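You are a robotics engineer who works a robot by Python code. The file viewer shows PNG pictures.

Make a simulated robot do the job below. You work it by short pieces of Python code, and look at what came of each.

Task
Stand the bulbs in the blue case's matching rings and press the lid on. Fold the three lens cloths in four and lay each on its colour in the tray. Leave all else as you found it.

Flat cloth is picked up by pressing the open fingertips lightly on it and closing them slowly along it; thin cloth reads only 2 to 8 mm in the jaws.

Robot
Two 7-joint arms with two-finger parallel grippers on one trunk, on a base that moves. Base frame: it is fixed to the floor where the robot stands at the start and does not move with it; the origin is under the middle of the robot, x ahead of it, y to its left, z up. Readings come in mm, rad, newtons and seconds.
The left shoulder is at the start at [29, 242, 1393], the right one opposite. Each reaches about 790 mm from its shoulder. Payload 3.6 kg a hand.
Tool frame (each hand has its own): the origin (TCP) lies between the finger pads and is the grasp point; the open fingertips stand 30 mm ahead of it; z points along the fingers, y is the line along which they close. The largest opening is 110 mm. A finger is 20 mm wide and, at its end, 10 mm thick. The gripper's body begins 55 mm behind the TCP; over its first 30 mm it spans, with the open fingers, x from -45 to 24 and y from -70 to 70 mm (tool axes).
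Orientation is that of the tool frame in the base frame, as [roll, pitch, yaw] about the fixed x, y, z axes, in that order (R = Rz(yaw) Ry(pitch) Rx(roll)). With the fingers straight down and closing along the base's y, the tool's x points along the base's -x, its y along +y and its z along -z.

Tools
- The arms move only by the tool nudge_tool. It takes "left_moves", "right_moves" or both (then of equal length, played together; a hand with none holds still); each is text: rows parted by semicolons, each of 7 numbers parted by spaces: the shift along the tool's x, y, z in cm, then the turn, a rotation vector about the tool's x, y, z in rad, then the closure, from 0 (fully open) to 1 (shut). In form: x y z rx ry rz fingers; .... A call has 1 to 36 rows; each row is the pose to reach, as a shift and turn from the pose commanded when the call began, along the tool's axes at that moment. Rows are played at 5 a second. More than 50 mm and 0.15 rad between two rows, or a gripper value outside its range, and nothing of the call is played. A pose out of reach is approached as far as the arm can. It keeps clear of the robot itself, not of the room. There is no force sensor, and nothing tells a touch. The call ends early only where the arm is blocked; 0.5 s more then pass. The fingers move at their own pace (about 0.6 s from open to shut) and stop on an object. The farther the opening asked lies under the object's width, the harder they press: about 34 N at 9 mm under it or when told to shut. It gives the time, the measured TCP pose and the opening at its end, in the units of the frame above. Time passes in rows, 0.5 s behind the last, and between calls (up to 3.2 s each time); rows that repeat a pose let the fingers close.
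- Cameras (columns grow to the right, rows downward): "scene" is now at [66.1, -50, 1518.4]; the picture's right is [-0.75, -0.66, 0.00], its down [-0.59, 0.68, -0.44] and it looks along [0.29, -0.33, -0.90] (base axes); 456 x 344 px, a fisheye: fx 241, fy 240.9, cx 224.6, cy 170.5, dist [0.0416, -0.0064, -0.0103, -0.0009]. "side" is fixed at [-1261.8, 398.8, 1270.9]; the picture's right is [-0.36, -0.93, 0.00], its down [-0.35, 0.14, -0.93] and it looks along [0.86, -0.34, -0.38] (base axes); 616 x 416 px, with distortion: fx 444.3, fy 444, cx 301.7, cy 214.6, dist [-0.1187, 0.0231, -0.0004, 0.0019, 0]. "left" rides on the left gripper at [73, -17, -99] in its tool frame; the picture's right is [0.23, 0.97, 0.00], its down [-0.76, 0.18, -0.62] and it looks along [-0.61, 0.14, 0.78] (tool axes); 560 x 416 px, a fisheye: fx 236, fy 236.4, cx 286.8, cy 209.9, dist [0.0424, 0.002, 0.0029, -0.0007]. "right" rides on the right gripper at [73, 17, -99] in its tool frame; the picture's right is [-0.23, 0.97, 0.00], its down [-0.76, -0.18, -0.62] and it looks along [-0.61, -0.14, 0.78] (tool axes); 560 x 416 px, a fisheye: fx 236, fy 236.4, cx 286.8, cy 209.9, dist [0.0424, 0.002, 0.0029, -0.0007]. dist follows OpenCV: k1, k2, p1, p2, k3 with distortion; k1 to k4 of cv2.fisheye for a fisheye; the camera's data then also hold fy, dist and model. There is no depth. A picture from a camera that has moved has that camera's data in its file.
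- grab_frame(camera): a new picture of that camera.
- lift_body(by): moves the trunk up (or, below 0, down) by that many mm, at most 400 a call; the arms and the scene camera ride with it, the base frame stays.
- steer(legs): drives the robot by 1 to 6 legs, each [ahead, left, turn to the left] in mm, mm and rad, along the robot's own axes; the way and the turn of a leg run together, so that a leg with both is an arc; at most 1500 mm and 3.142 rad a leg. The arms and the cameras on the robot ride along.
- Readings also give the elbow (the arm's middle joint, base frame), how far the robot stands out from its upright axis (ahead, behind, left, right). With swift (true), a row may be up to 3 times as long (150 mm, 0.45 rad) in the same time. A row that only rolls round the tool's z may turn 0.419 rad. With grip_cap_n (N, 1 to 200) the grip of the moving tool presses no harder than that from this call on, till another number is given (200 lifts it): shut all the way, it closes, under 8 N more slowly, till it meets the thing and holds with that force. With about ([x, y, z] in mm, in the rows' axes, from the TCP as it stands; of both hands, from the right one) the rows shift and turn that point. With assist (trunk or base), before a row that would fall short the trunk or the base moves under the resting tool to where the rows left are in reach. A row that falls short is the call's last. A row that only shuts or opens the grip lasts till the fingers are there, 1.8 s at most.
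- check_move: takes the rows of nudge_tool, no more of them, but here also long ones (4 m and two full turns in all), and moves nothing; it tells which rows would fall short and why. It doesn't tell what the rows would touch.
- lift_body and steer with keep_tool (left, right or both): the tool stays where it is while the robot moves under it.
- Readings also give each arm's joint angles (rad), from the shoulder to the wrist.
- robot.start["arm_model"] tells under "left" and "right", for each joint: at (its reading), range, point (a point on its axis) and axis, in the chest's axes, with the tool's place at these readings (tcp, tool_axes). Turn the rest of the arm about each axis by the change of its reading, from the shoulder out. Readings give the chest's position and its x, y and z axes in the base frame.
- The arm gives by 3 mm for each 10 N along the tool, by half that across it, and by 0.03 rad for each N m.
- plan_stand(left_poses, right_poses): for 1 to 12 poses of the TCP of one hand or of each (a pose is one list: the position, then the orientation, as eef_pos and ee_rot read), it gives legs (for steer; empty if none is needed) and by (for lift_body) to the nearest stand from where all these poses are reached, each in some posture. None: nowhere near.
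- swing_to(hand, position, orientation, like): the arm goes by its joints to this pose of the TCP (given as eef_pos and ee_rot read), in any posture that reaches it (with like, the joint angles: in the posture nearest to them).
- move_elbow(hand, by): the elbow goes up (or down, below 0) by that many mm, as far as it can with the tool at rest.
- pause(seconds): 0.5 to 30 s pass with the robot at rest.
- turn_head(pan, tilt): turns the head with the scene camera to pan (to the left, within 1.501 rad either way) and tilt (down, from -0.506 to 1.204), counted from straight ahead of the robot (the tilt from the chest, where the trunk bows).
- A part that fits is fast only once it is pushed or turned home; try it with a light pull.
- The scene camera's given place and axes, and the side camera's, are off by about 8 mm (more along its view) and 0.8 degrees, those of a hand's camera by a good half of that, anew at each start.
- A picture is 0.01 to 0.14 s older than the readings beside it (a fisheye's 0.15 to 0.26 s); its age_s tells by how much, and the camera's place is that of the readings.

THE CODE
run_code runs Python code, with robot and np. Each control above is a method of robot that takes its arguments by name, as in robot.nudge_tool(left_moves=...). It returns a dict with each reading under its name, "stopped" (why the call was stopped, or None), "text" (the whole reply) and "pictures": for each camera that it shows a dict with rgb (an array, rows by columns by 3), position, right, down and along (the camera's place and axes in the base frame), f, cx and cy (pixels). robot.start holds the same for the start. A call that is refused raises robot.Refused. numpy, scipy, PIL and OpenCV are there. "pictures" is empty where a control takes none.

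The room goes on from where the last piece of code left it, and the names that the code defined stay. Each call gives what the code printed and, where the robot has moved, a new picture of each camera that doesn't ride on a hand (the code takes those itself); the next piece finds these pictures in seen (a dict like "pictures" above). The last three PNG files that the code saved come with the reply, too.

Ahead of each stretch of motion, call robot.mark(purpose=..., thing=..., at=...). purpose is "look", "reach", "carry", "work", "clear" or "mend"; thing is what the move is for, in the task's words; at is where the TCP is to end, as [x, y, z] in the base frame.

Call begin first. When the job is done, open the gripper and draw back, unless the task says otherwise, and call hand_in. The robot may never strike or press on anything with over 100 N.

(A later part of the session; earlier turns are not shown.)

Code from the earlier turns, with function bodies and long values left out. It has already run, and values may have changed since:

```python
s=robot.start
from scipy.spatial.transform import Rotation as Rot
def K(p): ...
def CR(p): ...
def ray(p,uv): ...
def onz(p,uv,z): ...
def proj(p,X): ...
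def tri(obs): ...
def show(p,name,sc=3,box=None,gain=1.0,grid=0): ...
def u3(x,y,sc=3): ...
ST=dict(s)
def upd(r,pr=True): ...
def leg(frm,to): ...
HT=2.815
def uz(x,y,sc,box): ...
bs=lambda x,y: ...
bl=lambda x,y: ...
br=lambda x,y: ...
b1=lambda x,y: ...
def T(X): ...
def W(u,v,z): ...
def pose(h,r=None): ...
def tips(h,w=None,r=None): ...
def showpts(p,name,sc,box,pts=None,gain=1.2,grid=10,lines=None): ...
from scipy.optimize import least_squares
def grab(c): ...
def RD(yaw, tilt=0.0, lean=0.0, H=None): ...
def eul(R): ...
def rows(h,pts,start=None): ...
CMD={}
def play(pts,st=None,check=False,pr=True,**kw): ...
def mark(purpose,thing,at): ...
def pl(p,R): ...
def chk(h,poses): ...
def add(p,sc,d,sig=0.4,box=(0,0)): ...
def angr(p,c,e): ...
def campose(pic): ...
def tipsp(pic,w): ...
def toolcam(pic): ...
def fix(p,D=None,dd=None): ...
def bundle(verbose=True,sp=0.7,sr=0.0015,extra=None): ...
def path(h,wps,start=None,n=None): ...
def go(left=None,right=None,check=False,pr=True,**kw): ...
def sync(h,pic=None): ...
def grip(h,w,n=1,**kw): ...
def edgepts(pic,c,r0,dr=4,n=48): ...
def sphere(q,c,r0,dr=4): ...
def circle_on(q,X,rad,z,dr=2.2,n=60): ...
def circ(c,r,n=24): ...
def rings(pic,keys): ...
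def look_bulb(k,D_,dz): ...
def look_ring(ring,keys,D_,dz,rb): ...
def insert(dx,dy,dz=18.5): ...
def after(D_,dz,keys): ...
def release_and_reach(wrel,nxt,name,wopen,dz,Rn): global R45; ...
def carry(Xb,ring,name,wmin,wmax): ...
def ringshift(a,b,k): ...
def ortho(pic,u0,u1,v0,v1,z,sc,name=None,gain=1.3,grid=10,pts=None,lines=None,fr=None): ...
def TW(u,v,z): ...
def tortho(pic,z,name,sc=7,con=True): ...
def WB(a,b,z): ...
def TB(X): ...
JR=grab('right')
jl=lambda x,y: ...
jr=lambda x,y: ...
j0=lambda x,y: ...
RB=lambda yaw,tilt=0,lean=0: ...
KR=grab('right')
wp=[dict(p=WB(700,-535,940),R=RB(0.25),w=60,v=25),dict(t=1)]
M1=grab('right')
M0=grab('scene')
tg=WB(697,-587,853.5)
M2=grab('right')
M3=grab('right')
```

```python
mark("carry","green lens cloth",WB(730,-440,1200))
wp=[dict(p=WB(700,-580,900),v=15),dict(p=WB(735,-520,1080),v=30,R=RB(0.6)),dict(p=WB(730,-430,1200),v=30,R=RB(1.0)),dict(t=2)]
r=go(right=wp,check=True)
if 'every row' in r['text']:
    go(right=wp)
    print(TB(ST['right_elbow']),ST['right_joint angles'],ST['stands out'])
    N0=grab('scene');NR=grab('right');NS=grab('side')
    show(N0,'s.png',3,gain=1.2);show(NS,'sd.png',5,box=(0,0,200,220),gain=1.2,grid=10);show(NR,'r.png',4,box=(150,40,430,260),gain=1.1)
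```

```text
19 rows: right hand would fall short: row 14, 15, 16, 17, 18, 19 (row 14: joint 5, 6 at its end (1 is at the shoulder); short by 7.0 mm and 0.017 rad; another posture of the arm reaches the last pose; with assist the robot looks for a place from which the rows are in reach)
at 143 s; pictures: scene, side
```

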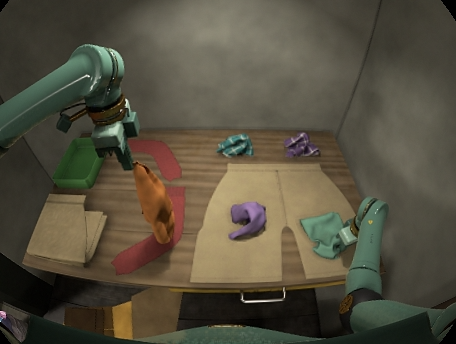

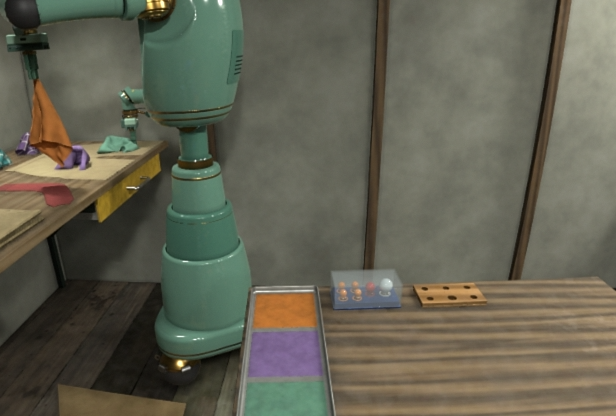

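```python
AM=s['arm_model']
def fk(h,q):
    m=AM[h]; R=np.eye(3); t=np.zeros(3); pts=[]
    for i in range(7):
        a=np.array(m['axis'][i]);a=a/np.linalg.norm(a);c=np.array(m['point'][i])
        pts.append(R@c+t)
        Ri=Rot.from_rotvec(a*(q[i]-m['at'][i])).as_matrix()
        t=R@(c-Ri@c)+t; R=R@Ri
    A=np.array(m['tool_axes']).T; u_,_,vt=np.linalg.svd(A)
    return R@np.array(m['tcp'])+t,R@(u_@vt),np.array(pts)
def chest(): return np.array(ST['chest position']),np.array(ST['chest axes']).T
for h in('left','right'):
    c,A=chest(); p,R,pts=fk(h,ST[h+'_joint angles']); print(h,c+A@p-pose(h)[0],np.degrees(Rot.from_matrix(pose(h)[1].T@A@R).as_rotvec()),ST[h+'_joint angles'])
def ik(h,p,R,q0,ch=None,wq=0.02):
    c,A=ch or chest(); pc=A.T@(p-c); Rc=A.T@R; lo,hi=np.array(AM[h]['range']).T
    def f(q):
        pp,RR_,_=fk(h,q); return np.r_[(pp-pc)/10,Rot.from_matrix(Rc.T@RR_).as_rotvec()*20,wq*(q-q0)]
    so=least_squares(f,np.clip(q0,lo+1e-3,hi-1e-3),bounds=(lo,hi)); return so.x,np.linalg.norm(so.fun[:3])*10,np.linalg.norm(so.fun[3:6])/20
rng=np.random.default_rng(0)
for k in range(10):
    lo,hi=np.array(AM['right']['range']).T
    q0=np.r_[0.9,0.7,rng.uniform(-1.4,1.4),1.6,rng.uniform(-2.5,2.5),rng.choice([-2,2]),rng.uniform(-2,2)]
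    q,e,er=ik('right',WB(730,-430,1050),RB(0.3),q0); print(np.round(q,2),round(e,1),round(er,3),np.round(fk('right',q)[2][3]))
for tilt in (0.4,0.7,1.0):
    go(right=[dict(p=WB(700,-580,900),v=15),dict(p=WB(735,-520,1060),v=30,R=RB(0.2,tilt/2)),dict(p=WB(750,-440,1190),v=30,R=RB(0.1,tilt)),dict(t=2)],check=True)
```

```text
left [ 1.176 -0.977 -0.124] [ 0.002 -0.142  0.077] [1.449, 0.777, -1.349, 1.854, 2.238, -2.122, 0.342]
right [-0.454 -0.063  1.022] [-0.017 -0.077  0.012] [0.321, -0.01, 0.555, 1.237, 2.417, 1.799, 1.78]
[ 0.45 -0.4   0.36  1.78  0.59 -2.7   0.4 ] 0.0 0.0 [ 171. -129. -250.]
[ 0.5   0.46 -0.48  1.78  1.7  -2.57  1.31] 0.0 0.0 [ 179. -369. -237.]
[ 0.45 -0.4   0.36  1.78  1.43  2.7   1.23] 0.0 0.0 [ 171. -129. -250.]
[ 0.62  0.67 -1.01  2.02  2.86  2.2  -3.  ] 33.3 0.42 [ 184. -416. -201.]
[ 0.45 -0.4   0.36  1.78  0.59 -2.7   0.4 ] 0.0 0.0 [ 171. -129. -250.]
[ 1.28  0.83 -1.65  1.78 -2.31  1.57 -2.91] 0.0 0.0 [ 242. -452.  -68.]
[ 0.42 -0.31  0.27  1.78  1.4   2.86  1.18] 0.0 0.0 [ 167. -152. -261.]
[ 0.48  0.43 -0.44  1.78  2.67  2.63  2.29] 0.0 0.0 [ 177. -360. -243.]
[ 0.42 -0.31  0.27  1.78  1.4   2.86  1.18] 0.0 0.0 [ 167. -152. -261.]
[ 0.42 -0.31  0.27  1.78  1.4   2.86  1.18] 0.0 0.0 [ 167. -152. -261.]
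18 rows: every row is in reach
18 rows: every row is in reach
18 rows: every row is in reach
at 143 s; pictures: scene, side
```

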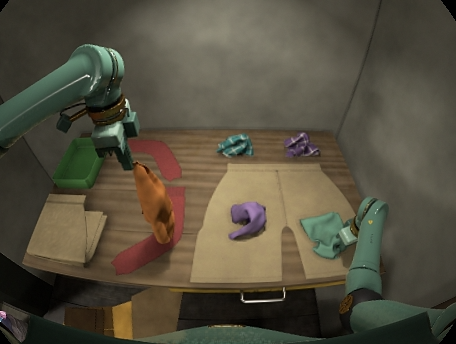

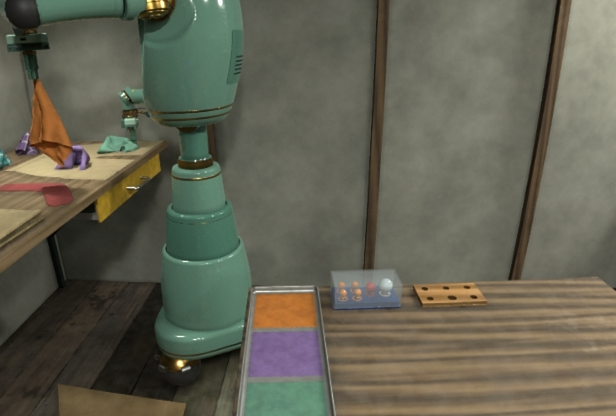

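```python
mark("carry","green lens cloth",WB(750,-440,1190))
go(right=[dict(p=WB(700,-580,900),v=15),dict(p=WB(735,-520,1060),v=30,R=RB(0.2,0.25)),dict(p=WB(750,-440,1190),v=30,R=RB(0.1,0.55)),dict(t=2)])
print(TB(ST['right_elbow']),ST['right_joint angles'],ST['stands out'])
N0=grab('scene');NR=grab('right');NS=grab('side')
show(N0,'s.png',3,gain=1.2);show(NS,'sd.png',5,box=(0,0,200,220),gain=1.2,grid=10);show(NR,'r.png',4,box=(150,0,430,260),gain=1.1)
```

```text
t 146.9 right at [-502.782 -710.667 1193.4  ] err [ 1.574 -2.341  3.4  ] roterr [0.038 0.401 0.118] w 1.5 stop None
[ 487.166 -488.714 1123.6  ] [0.44, 0.162, -0.054, 2.215, 2.07, 2.873, 1.939] [494.0, 303.0, 510.0, 345.0]
at 147 s; pictures: scene, side, s.png, sd.png, r.png
```

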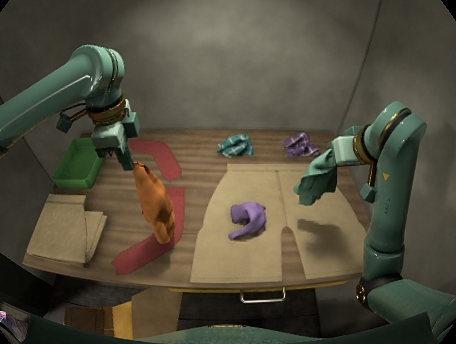

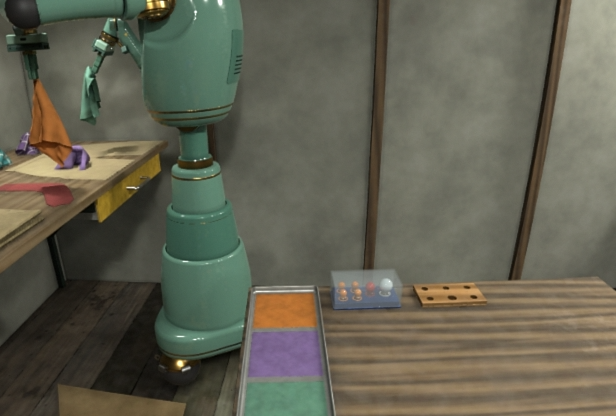

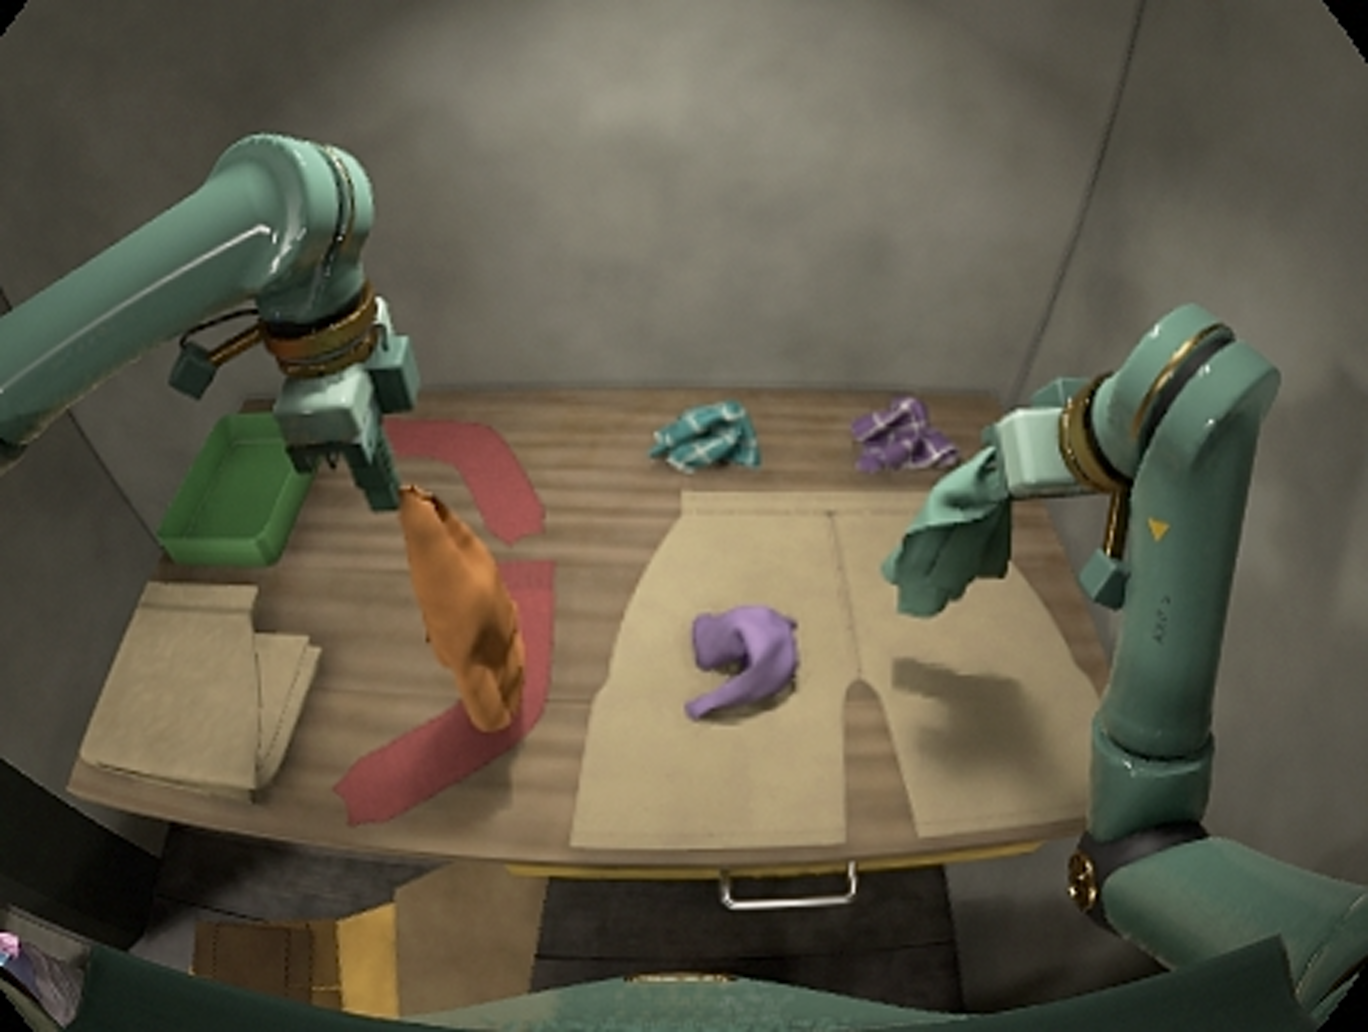

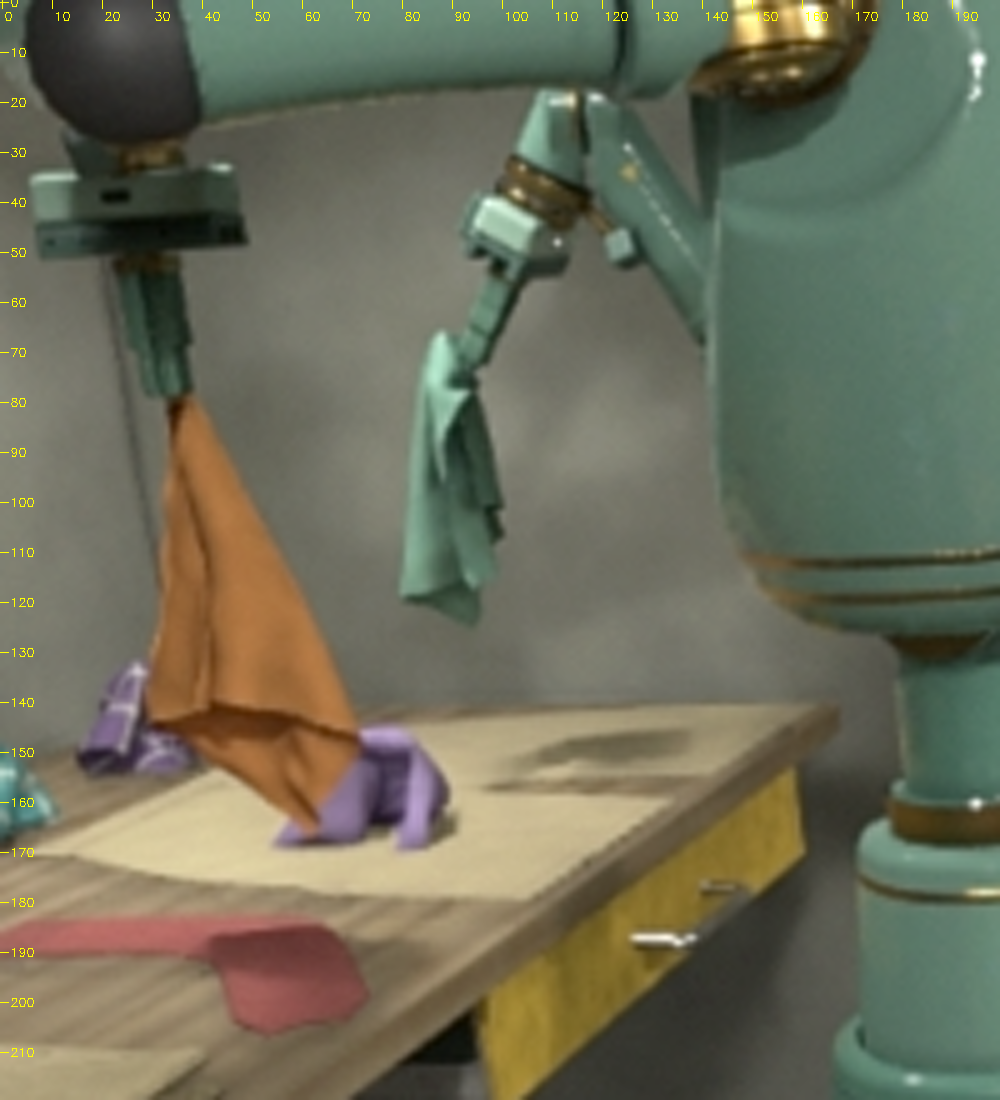

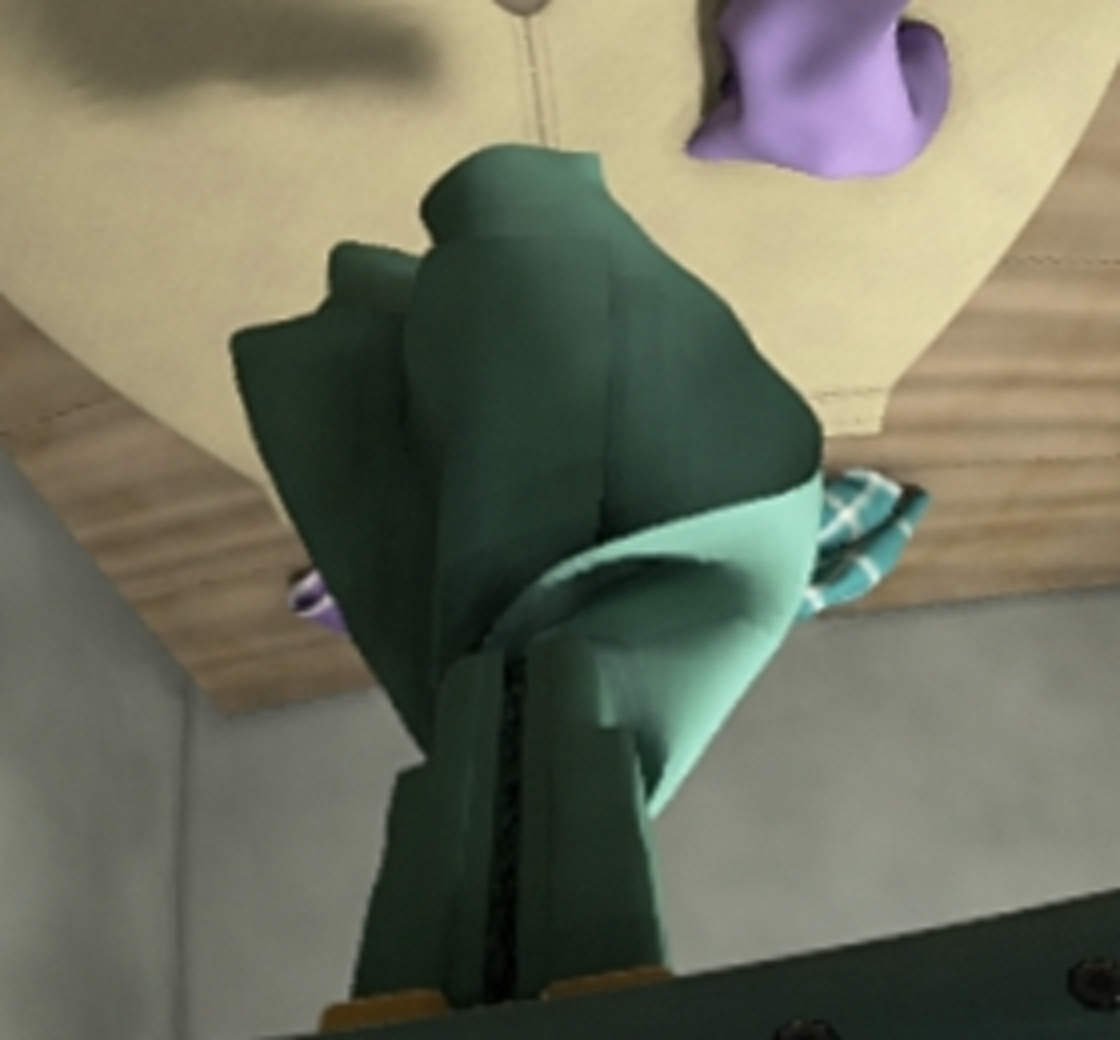

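```python
tg=W(-40,720,0); b0=ST['robot x, y, heading']
legs=[leg(b0,[175,-100,1.5]),leg([175,-100,1.5],[tg[0],tg[1],HT])]; print(legs)
mark("carry","orange and green lens cloths",W(400,925,1210))
r=upd(robot.steer(legs=legs)); print(r['text'].split('head pan')[-1])
print(T(pose('left')[0]),T(pose('right')[0]))
O0=grab('scene');OL=grab('left');OR_=grab('right');OS=grab('side')
show(O0,'s.png',3,gain=1.2);show(OS,'sd.png',4,box=(380,0,616,300),gain=1.2,grid=10);show(OL,'l.png',6,box=(200,40,380,220),gain=1.2)
```

```text
[[-324.1962093992363, 50.20045898386102, 0.34299999999999997], [-313.6356593872353, 684.0560091954692, 1.3149999999999995]]
t 154.6 stop None L [-652.2, -780.5, 1211.7] [-3.139, -0.002, -1.721] 1.9 R [-543.8, -344.8, 1192.2] [3.141, 0.549, -0.178] 1.5 base [-177.9, -699.4, 2.871]
, tilt: [0.002, 0.852]
cut short: leg 2
[ 367.327  948.481 1211.7  ] [ 404.437  501.035 1192.2  ]
at 155 s; pictures: scene, side, s.png, sd.png, l.png
```

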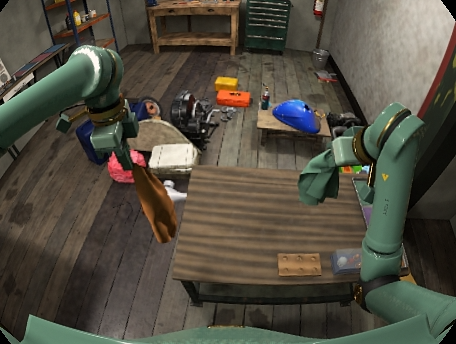

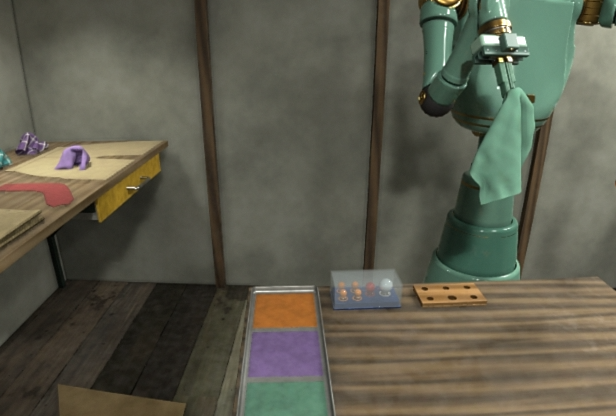

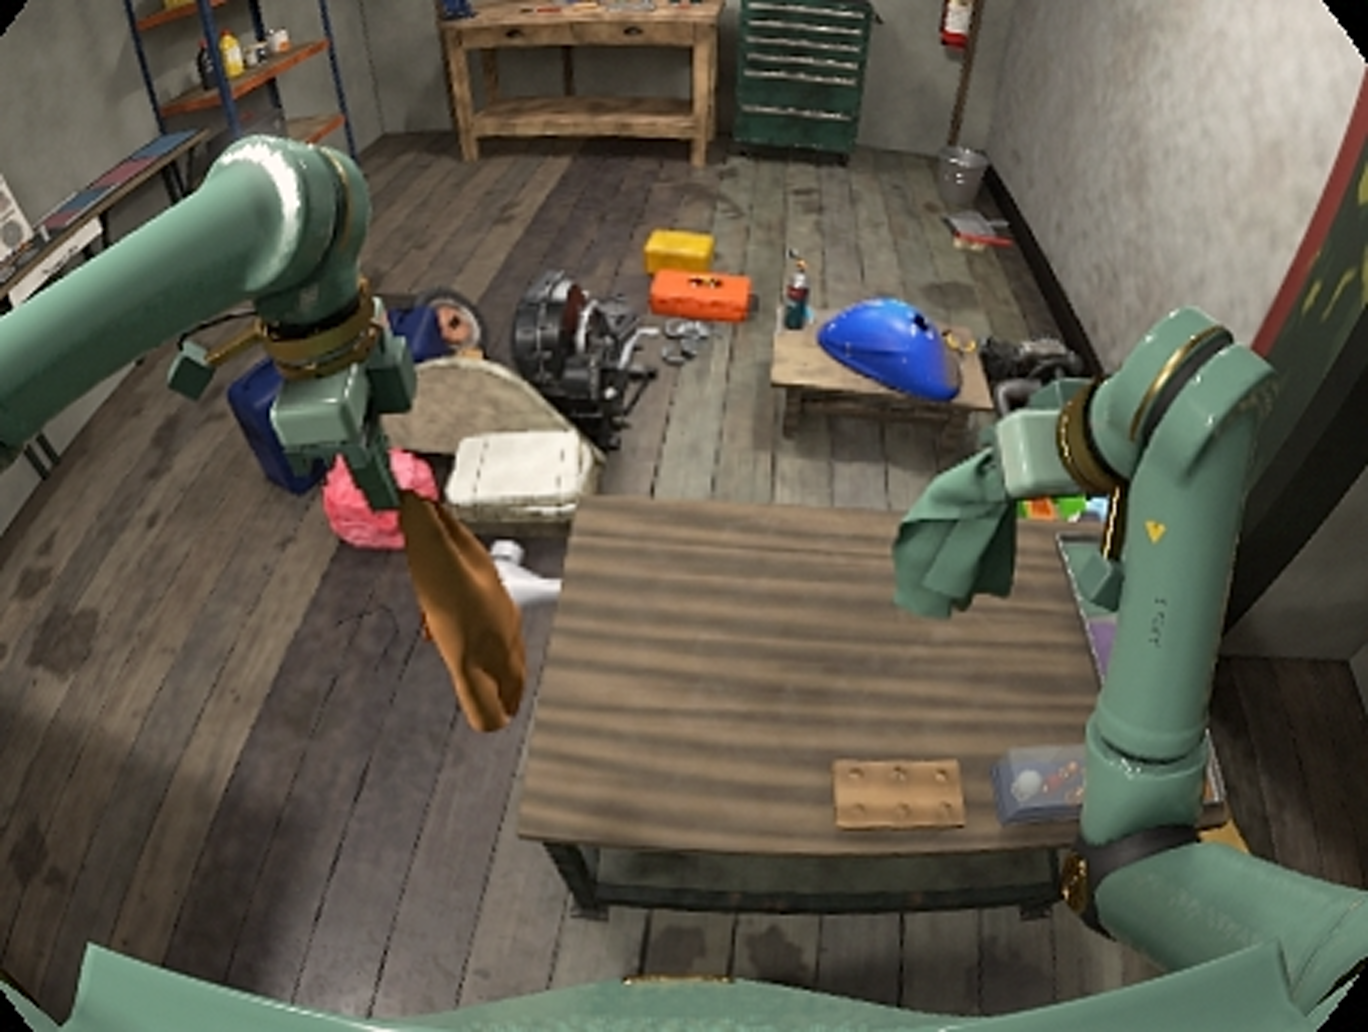

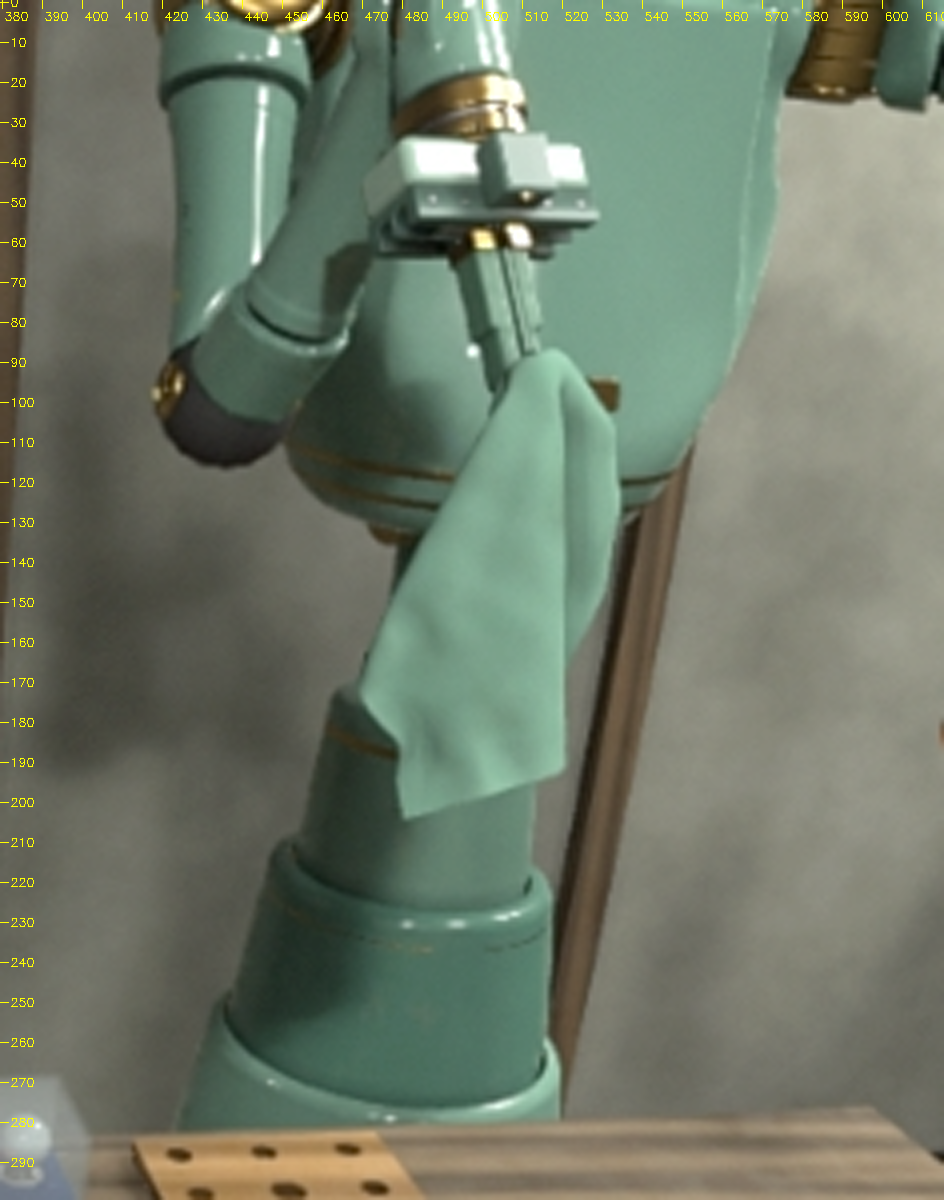

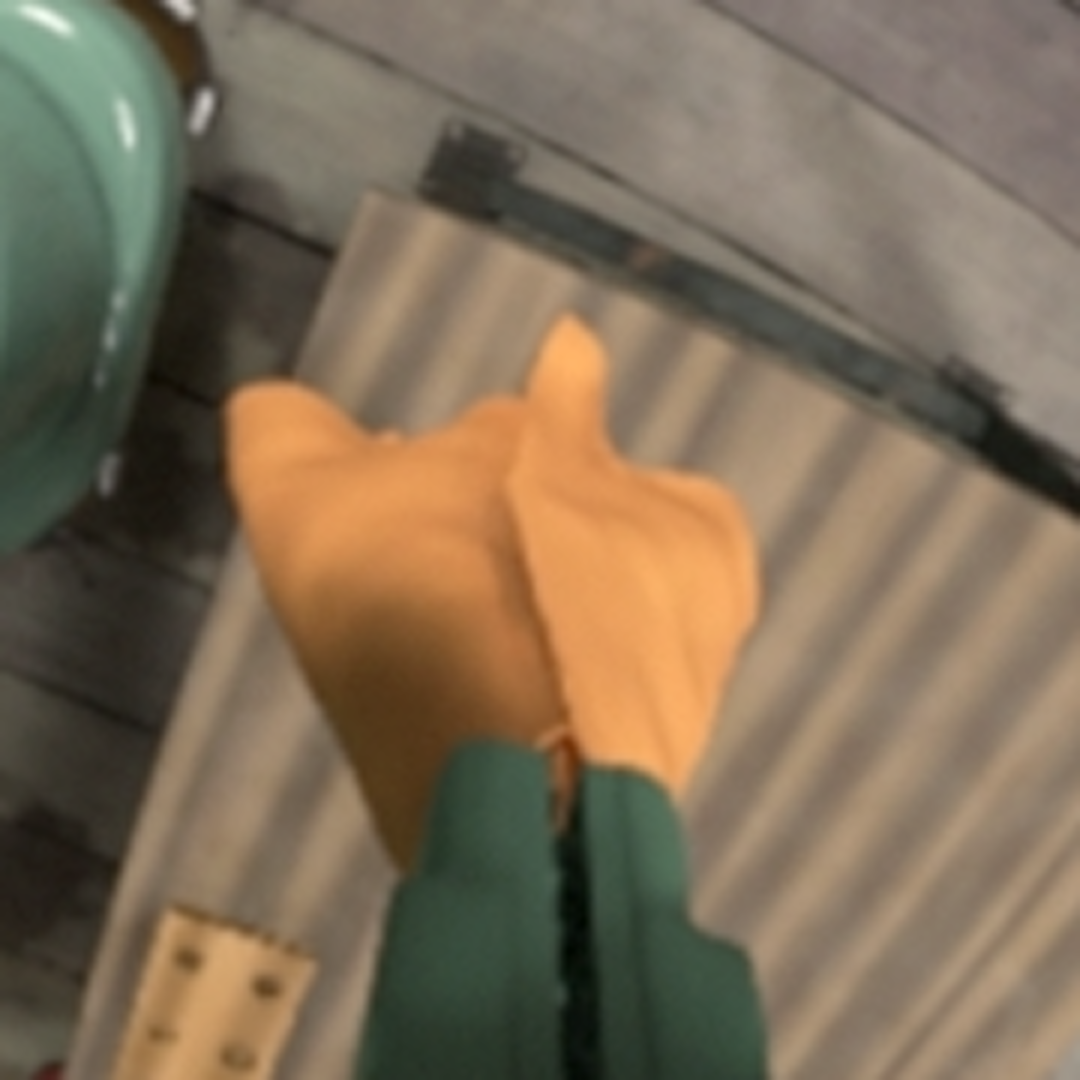

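```python
tg=W(0,720,0); b0=ST['robot x, y, heading']
mark("carry","green lens cloth",W(470,500,930))
r=upd(robot.steer(legs=[leg(b0,[tg[0],tg[1],HT])]))
r=upd(robot.lift_body(by=-230)); print(r['text'])
P0=grab('scene');PL_=grab('left');PR=grab('right');PS=grab('side')
sync('left',PL_);sync('right',PR)
print(T(CMD['left'][0]),T(CMD['right'][0]))
show(P0,'s.png',3,gain=1.2);show(PR,'r.png',4,box=(150,0,430,260),gain=1.3)
```

```text
t 156.2 stop None L [-706.8, -738.4, 1211.9] [3.141, 0.0, -1.776] 1.9 R [-572.2, -309.4, 1192.8] [3.14, 0.549, -0.231] 1.5 base [-230.5, -680.6, 2.814]
t 159.6 stop None L [-706.3, -739.0, 981.7] [-3.141, 0.0, -1.777] 1.9 R [-573.2, -308.0, 962.8] [3.142, 0.549, -0.231] 1.5 base [-230.4, -680.7, 2.815]
t: 159.6
left_eef_pos: [-706.3, -739.0, 981.7]
left_ee_rot: [-3.141, 0.0, -1.777]
left_grip_width: 1.9
left_joint angles: [1.759, 0.878, -1.553, 2.077, 2.229, -1.943, 0.38]
left_elbow: [-664.1, -1025.1, 1165.1]
right_eef_pos: [-573.2, -308.0, 962.8]
right_ee_rot: [3.142, 0.549, -0.231]
right_grip_width: 1.5
right_joint angles: [0.51, 0.417, -0.157, 2.416, 2.316, 2.868, 2.257]
right_elbow: [-305.7, -271.9, 900.8]
trunk travel left (down, up): [-277.0, 486.0]
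robot x, y, heading: [-230.4, -680.7, 2.815]
stands out: [493.0, 324.0, 525.0, 429.0]
chest position: [-288.5, -663.4, 1164.6]
chest axes: [[-0.9333, 0.3168, -0.169], [-0.3214, -0.947, -0.0001], [-0.1601, 0.0542, 0.9856]]
head pan, tilt: [0.002, 0.852]
[432.552 926.485 981.749] [443.814 475.918 962.806]
at 160 s; pictures: scene, side, s.png, r.png
```

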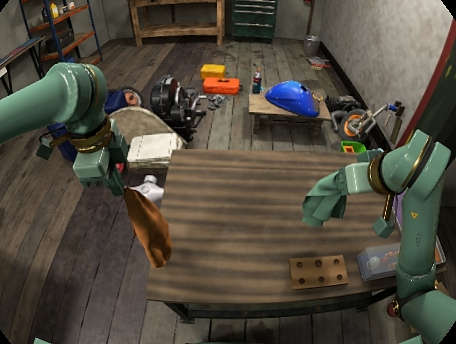

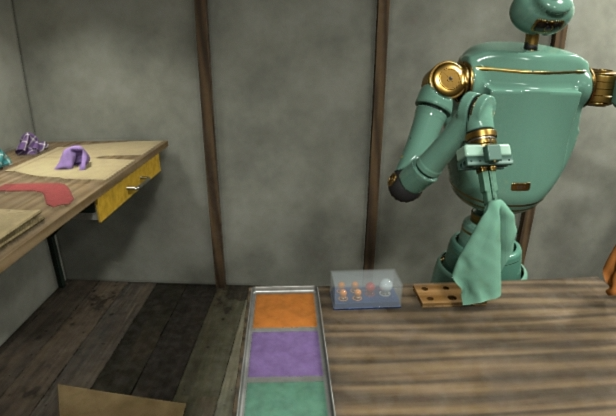

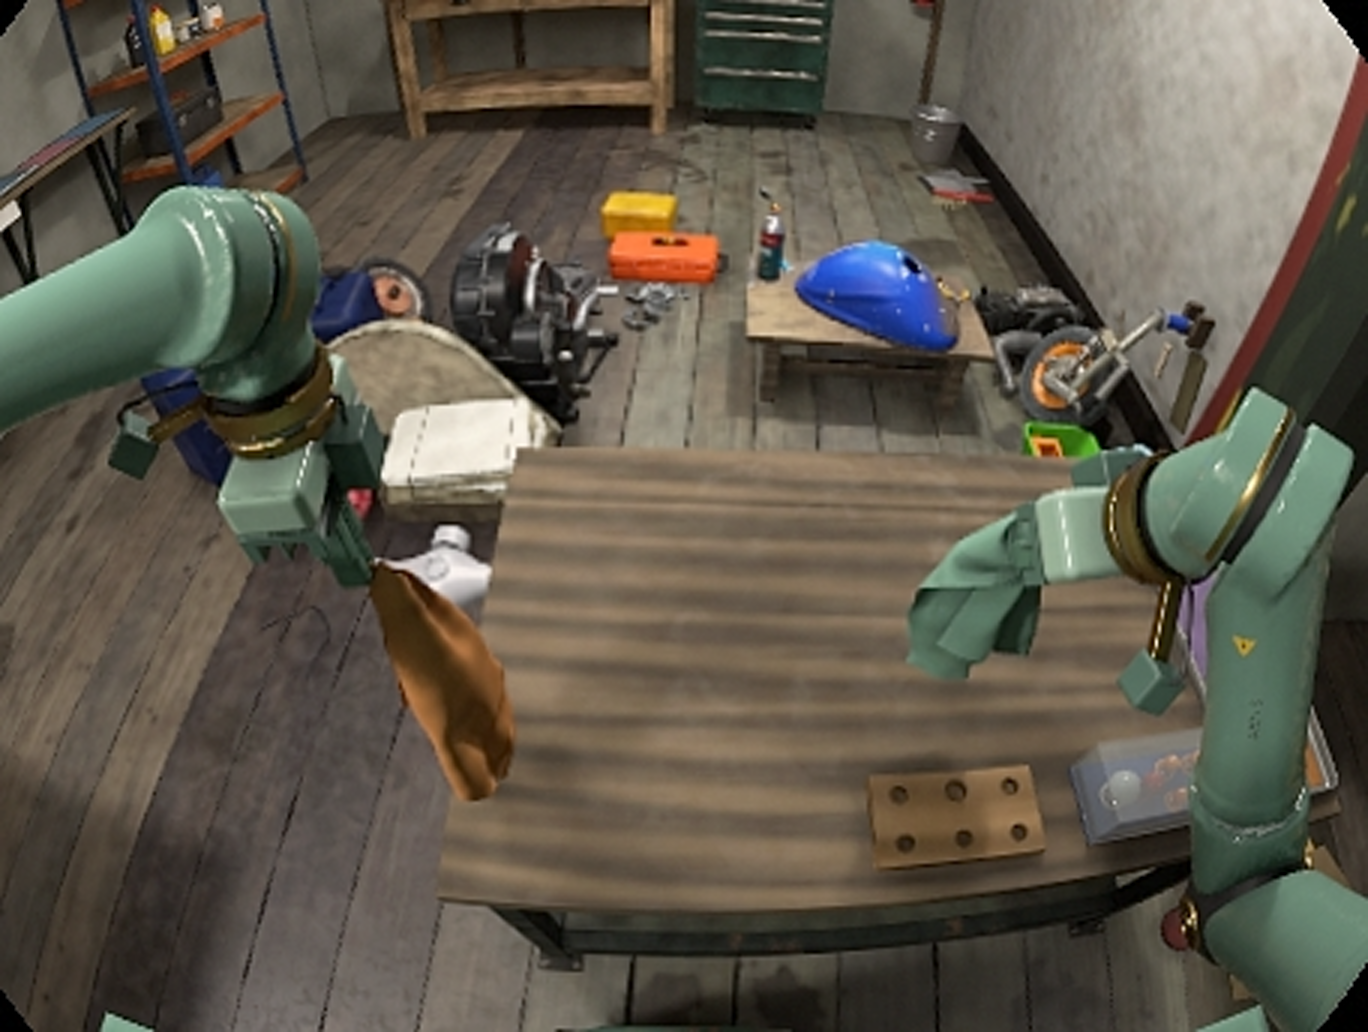

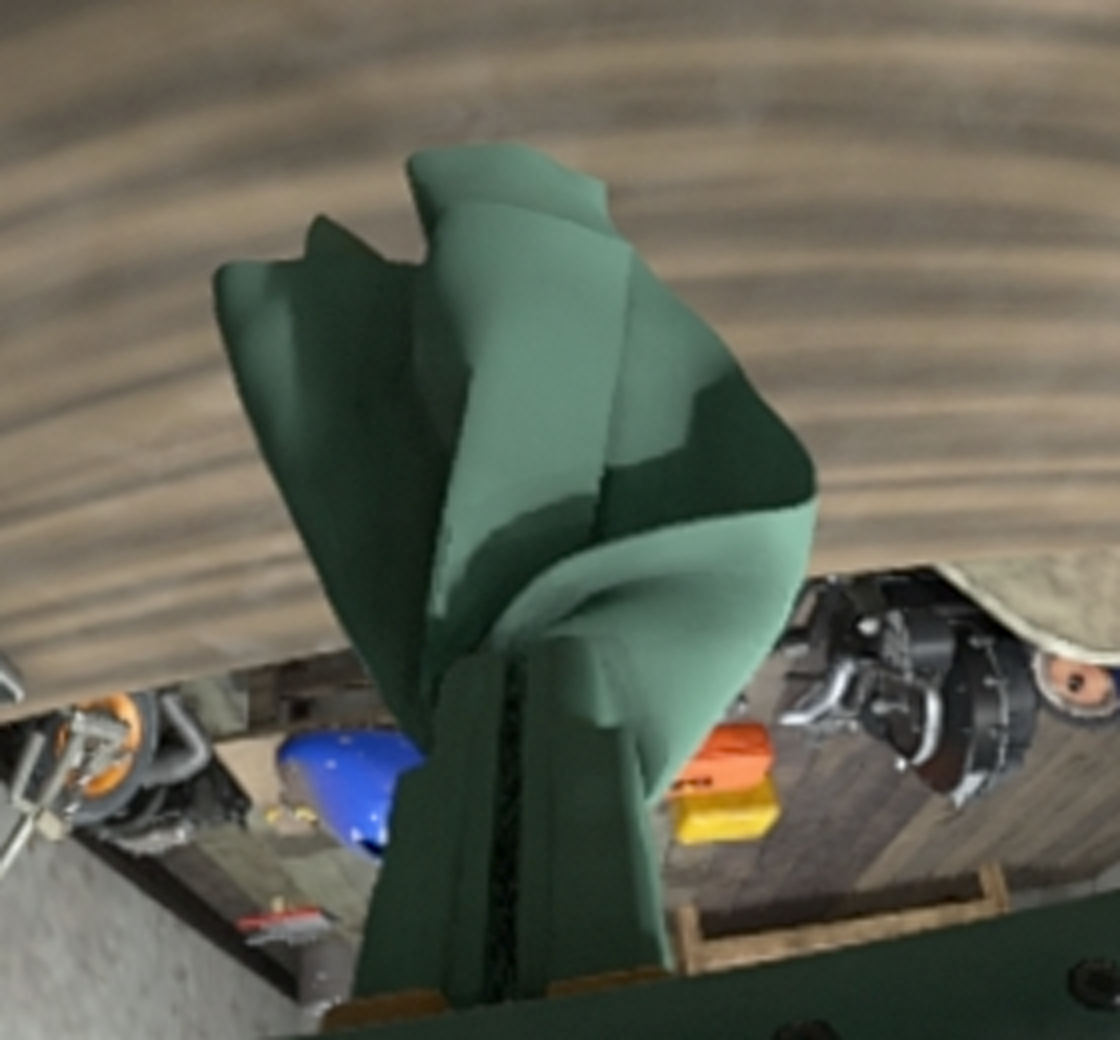

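```python
print(T(onz(fix(P0),[u3(517,448),u3(438,898),u3(1000,457)],644)))
wp=[dict(p=W(450,425,915),R=RD(-0.1,0.5),v=22),dict(p=W(520,400,830),v=28),dict(p=W(625,365,715),R=RD(-0.25,0.55),v=28),dict(p=W(655,355,688),v=18)]
r=go(right=wp,check=True)
```

```text
[[872.062 928.968 644.   ]
 [293.208 933.036 644.   ]
 [858.643 260.038 644.   ]]
17 rows: every row is in reach
at 161 s; pictures: scene, side
```

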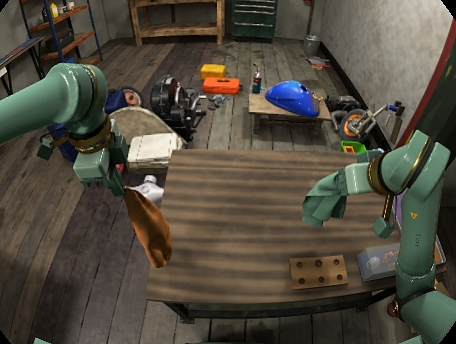

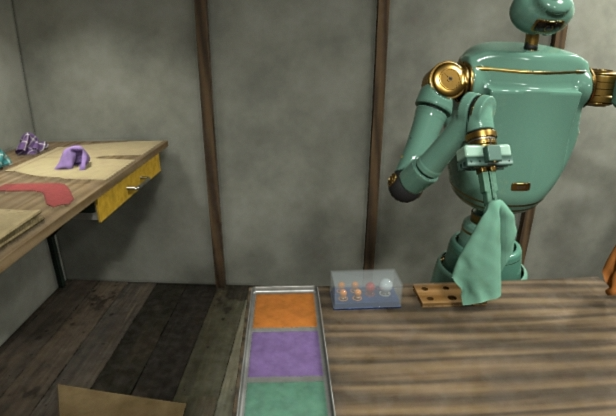

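```python
mark("carry","green lens cloth",W(655,355,688))
go(right=wp)
Q1=grab('right'); show(Q1,'r.png',3,box=(100,0,480,280),gain=1.3)
mark("clear","green lens cloth",W(560,400,850))
grip('right',50)
go(right=[dict(p=W(655,352,745),v=22),dict(p=W(540,420,860),v=35,R=RD(0.1,0.75))])
Q0=grab('scene');Q2=grab('right');QS=grab('side')
show(Q2,'r2.png',3,box=(100,0,480,280),gain=1.3); show(QS,'sd.png',6,box=(400,270,616,416),gain=1.2)
print(ST['right_joint angles'],T(ST['right_elbow']))
```

```text
t 165.3 right at [655.055 356.497 688.5  ] err [0.055 1.497 0.5  ] roterr [-0.283  0.287 -0.126] w 1.5 stop None
t 166.1 right at [654.801 356.623 688.2  ] err [-0.199  1.623  0.2  ] roterr [-0.226  0.401 -0.126] w 50.2 stop None
t 168.6 right at [540.749 419.348 862.8  ] err [ 0.749 -0.652  2.8  ] roterr [-0.096 -0.172 -0.067] w 50.2 stop None
[0.443, -0.237, 0.433, 1.993, 2.635, 1.812, 2.004] [187.646 543.214 872.5  ]
at 169 s; pictures: scene, side, r.png, r2.png, sd.png
```

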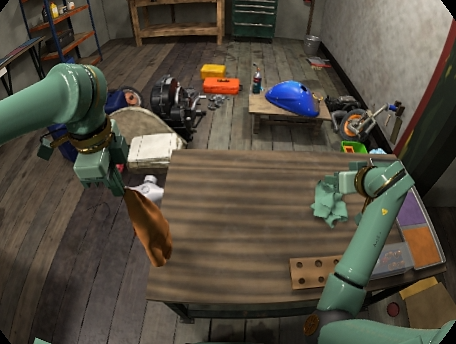

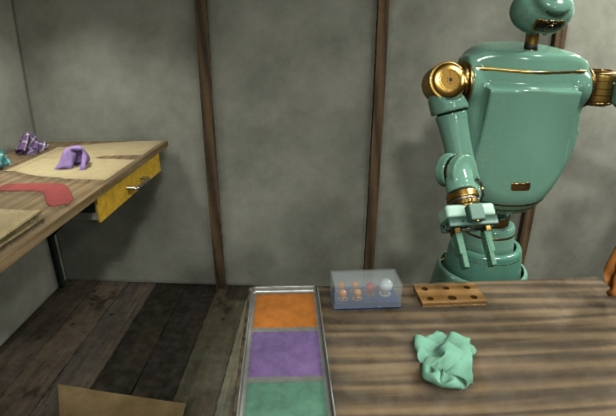

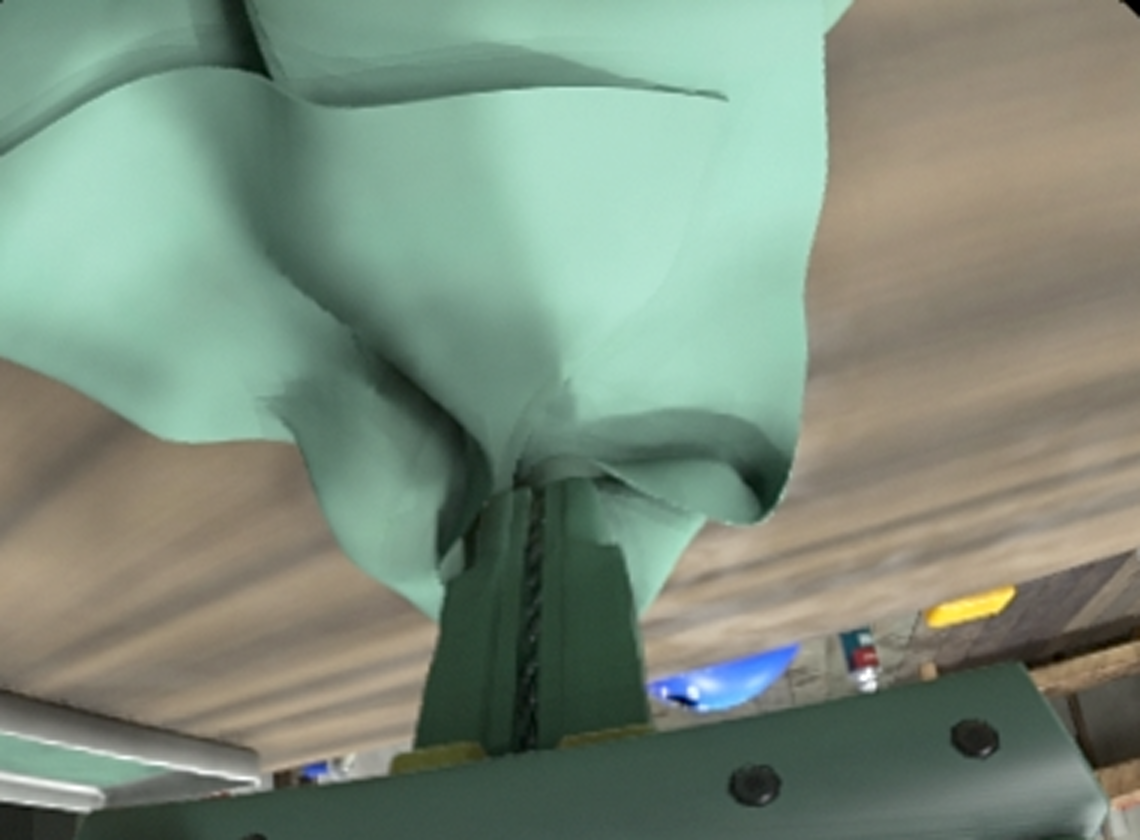

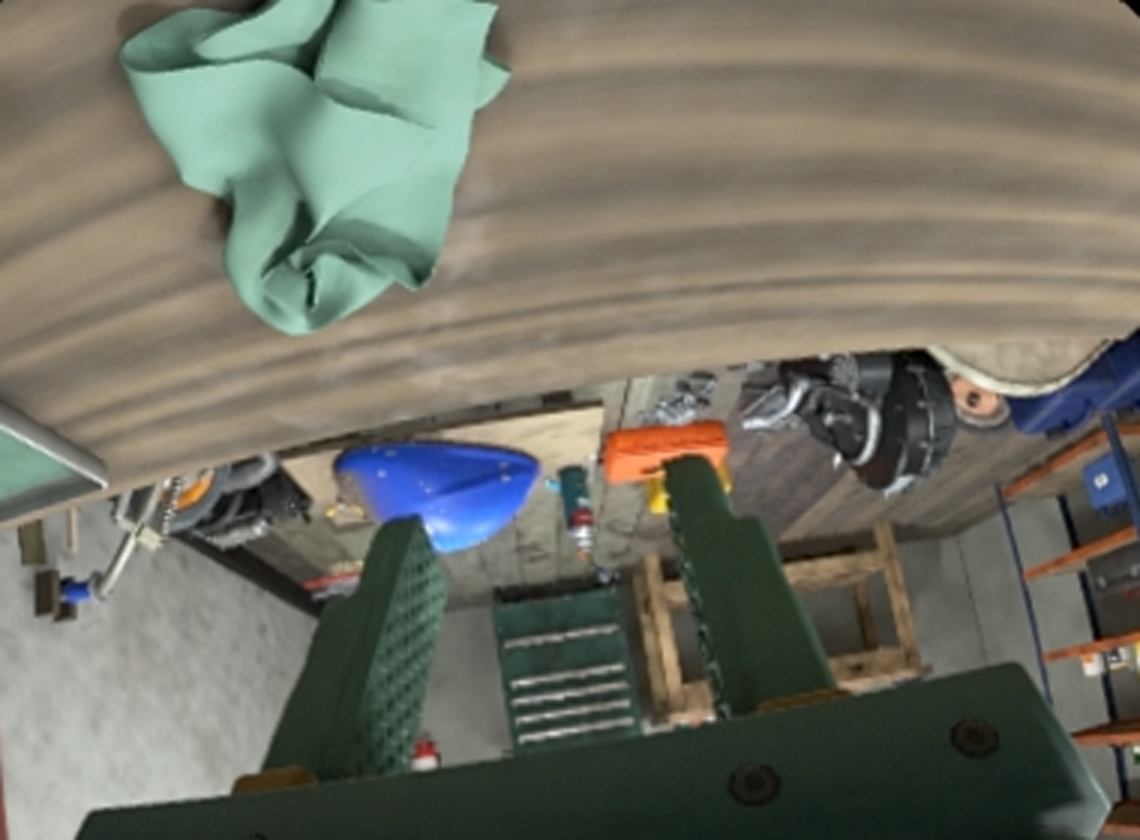

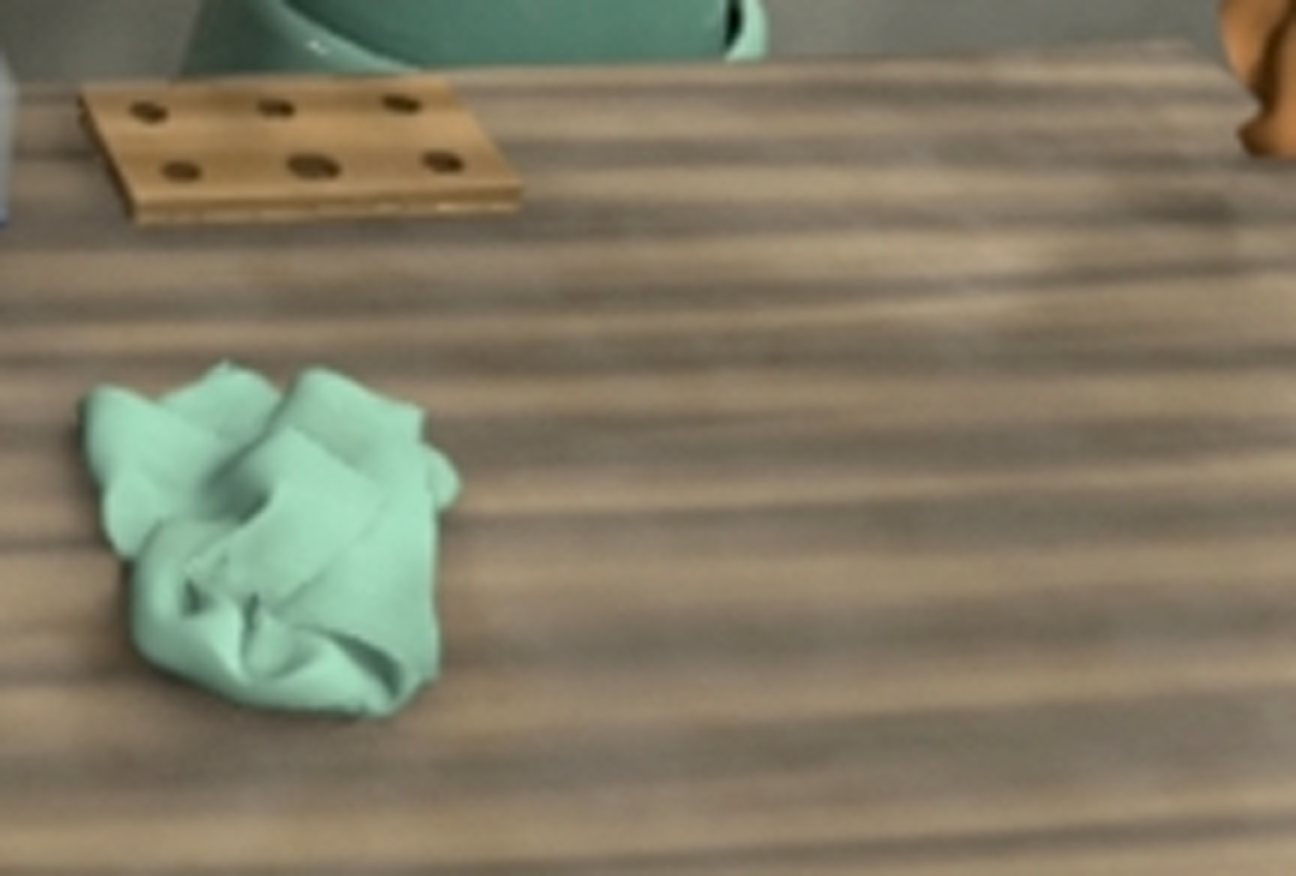

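```python
def ikshow(h,p,R,q0,ch=None):
    q,e,er=ik(h,p,R,np.array(q0,float),ch); c,A=ch or chest()
    print(h,T(p),np.round(q,2),round(e,1),round(er,3),'elbow',np.round(T(c+A@fk(h,q)[2][3]))); return q
qm=[0.6,0.6,-0.9,1.9,1.4,-1.9,1.0]
for yaw in (0.785,1.2,1.57):
    ikshow('right',W(440,740,790),RD(yaw,1.2),qm)
    ikshow('right',W(440,740,790),RD(yaw,1.2),ST['right_joint angles'])
for p in (W(540,630,930),W(600,630,900),W(390,630,690),W(600,630,680)):
    ikshow('right',p,RD(1.57),qm)
for yaw in (-0.5,0.3,0.785,1.2):
    ikshow('left',W(500,800,1000),RD(yaw),ST['left_joint angles'])
for p in (W(600,830,900),W(390,830,690),W(600,830,680)):
    ikshow('left',p,RD(0.785),[0.6,0.6,-0.9,1.9,1.4,-1.9,2.0])
```

```text
right [440. 740. 790.] [ 0.28  0.35 -0.87  1.86  0.18 -0.53  0.42] 0.0 0.0 elbow [130. 392. 865.]
right [440. 740. 790.] [ 0.08  0.13 -0.7   1.9   2.86  0.71  3.  ] 11.5 0.16 elbow [ 74. 459. 849.]
right [440. 740. 790.] [ 0.3   0.3  -0.65  1.73  1.37 -0.8  -0.72] 0.0 0.0 elbow [143. 403. 865.]
right [440. 740. 790.] [ 0.2  -0.4  -0.04  1.86  2.86  2.03  1.3 ] 26.5 0.377 elbow [117. 602. 876.]
right [440. 740. 790.] [ 0.38  0.1  -0.4   1.5   1.75 -1.48 -0.91] 0.0 0.0 elbow [170. 458. 863.]
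right [440. 740. 790.] [ 0.44 -0.4   0.27  1.44  2.86  2.46  0.56] 21.0 0.158 elbow [183. 594. 889.]
right [540. 630. 930.] [ 1.27  0.27 -1.    1.46  2.   -2.46  0.34] 0.0 0.0 elbow [ 361.  418. 1038.]
right [600. 630. 900.] [ 1.27  0.11 -0.86  1.07  1.67 -2.31 -0.04] 0.0 0.0 elbow [ 366.  468. 1036.]
right [390. 630. 690.] [ 0.71  0.4  -1.18  1.67  1.24 -1.87  0.12] 0.0 0.0 elbow [242. 383. 912.]
right [600. 630. 680.] [ 1.17 -0.17 -0.96  0.19  1.14 -1.31 -0.84] 7.5 0.031 elbow [ 344.  556. 1012.]
left [ 500.  800. 1000.] [ 1.92  0.41 -1.73  1.64  2.29 -1.78  1.27] 0.0 0.0 elbow [ 374. 1059. 1212.]
left [ 500.  800. 1000.] [ 2.04  0.38 -1.88  1.64  2.33 -1.63  1.98] 0.0 0.0 elbow [ 369. 1053. 1242.]
left [ 500.  800. 1000.] [ 2.12  0.35 -2.    1.64  2.37 -1.52  2.39] 0.0 0.0 elbow [ 364. 1045. 1264.]
left [ 500.  800. 1000.] [ 2.21  0.31 -2.12  1.64  2.43 -1.4   2.72] 0.0 0.0 elbow [ 358. 1033. 1287.]
left [600. 830. 900.] [ 1.28  0.17 -0.92  1.1   1.72 -2.27  2.3 ] 0.0 0.0 elbow [ 367.  994. 1040.]
left [390. 830. 690.] [ 0.57  0.38 -0.99  1.7   1.19 -1.97  2.39] 0.0 0.0 elbow [ 211. 1057.  893.]
left [600. 830. 680.] [ 1.18 -0.14 -1.02  0.19  1.22 -1.31  1.49] 4.9 0.02 elbow [ 346.  895. 1011.]
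at 169 s; pictures: none, as the robot has not moved
```

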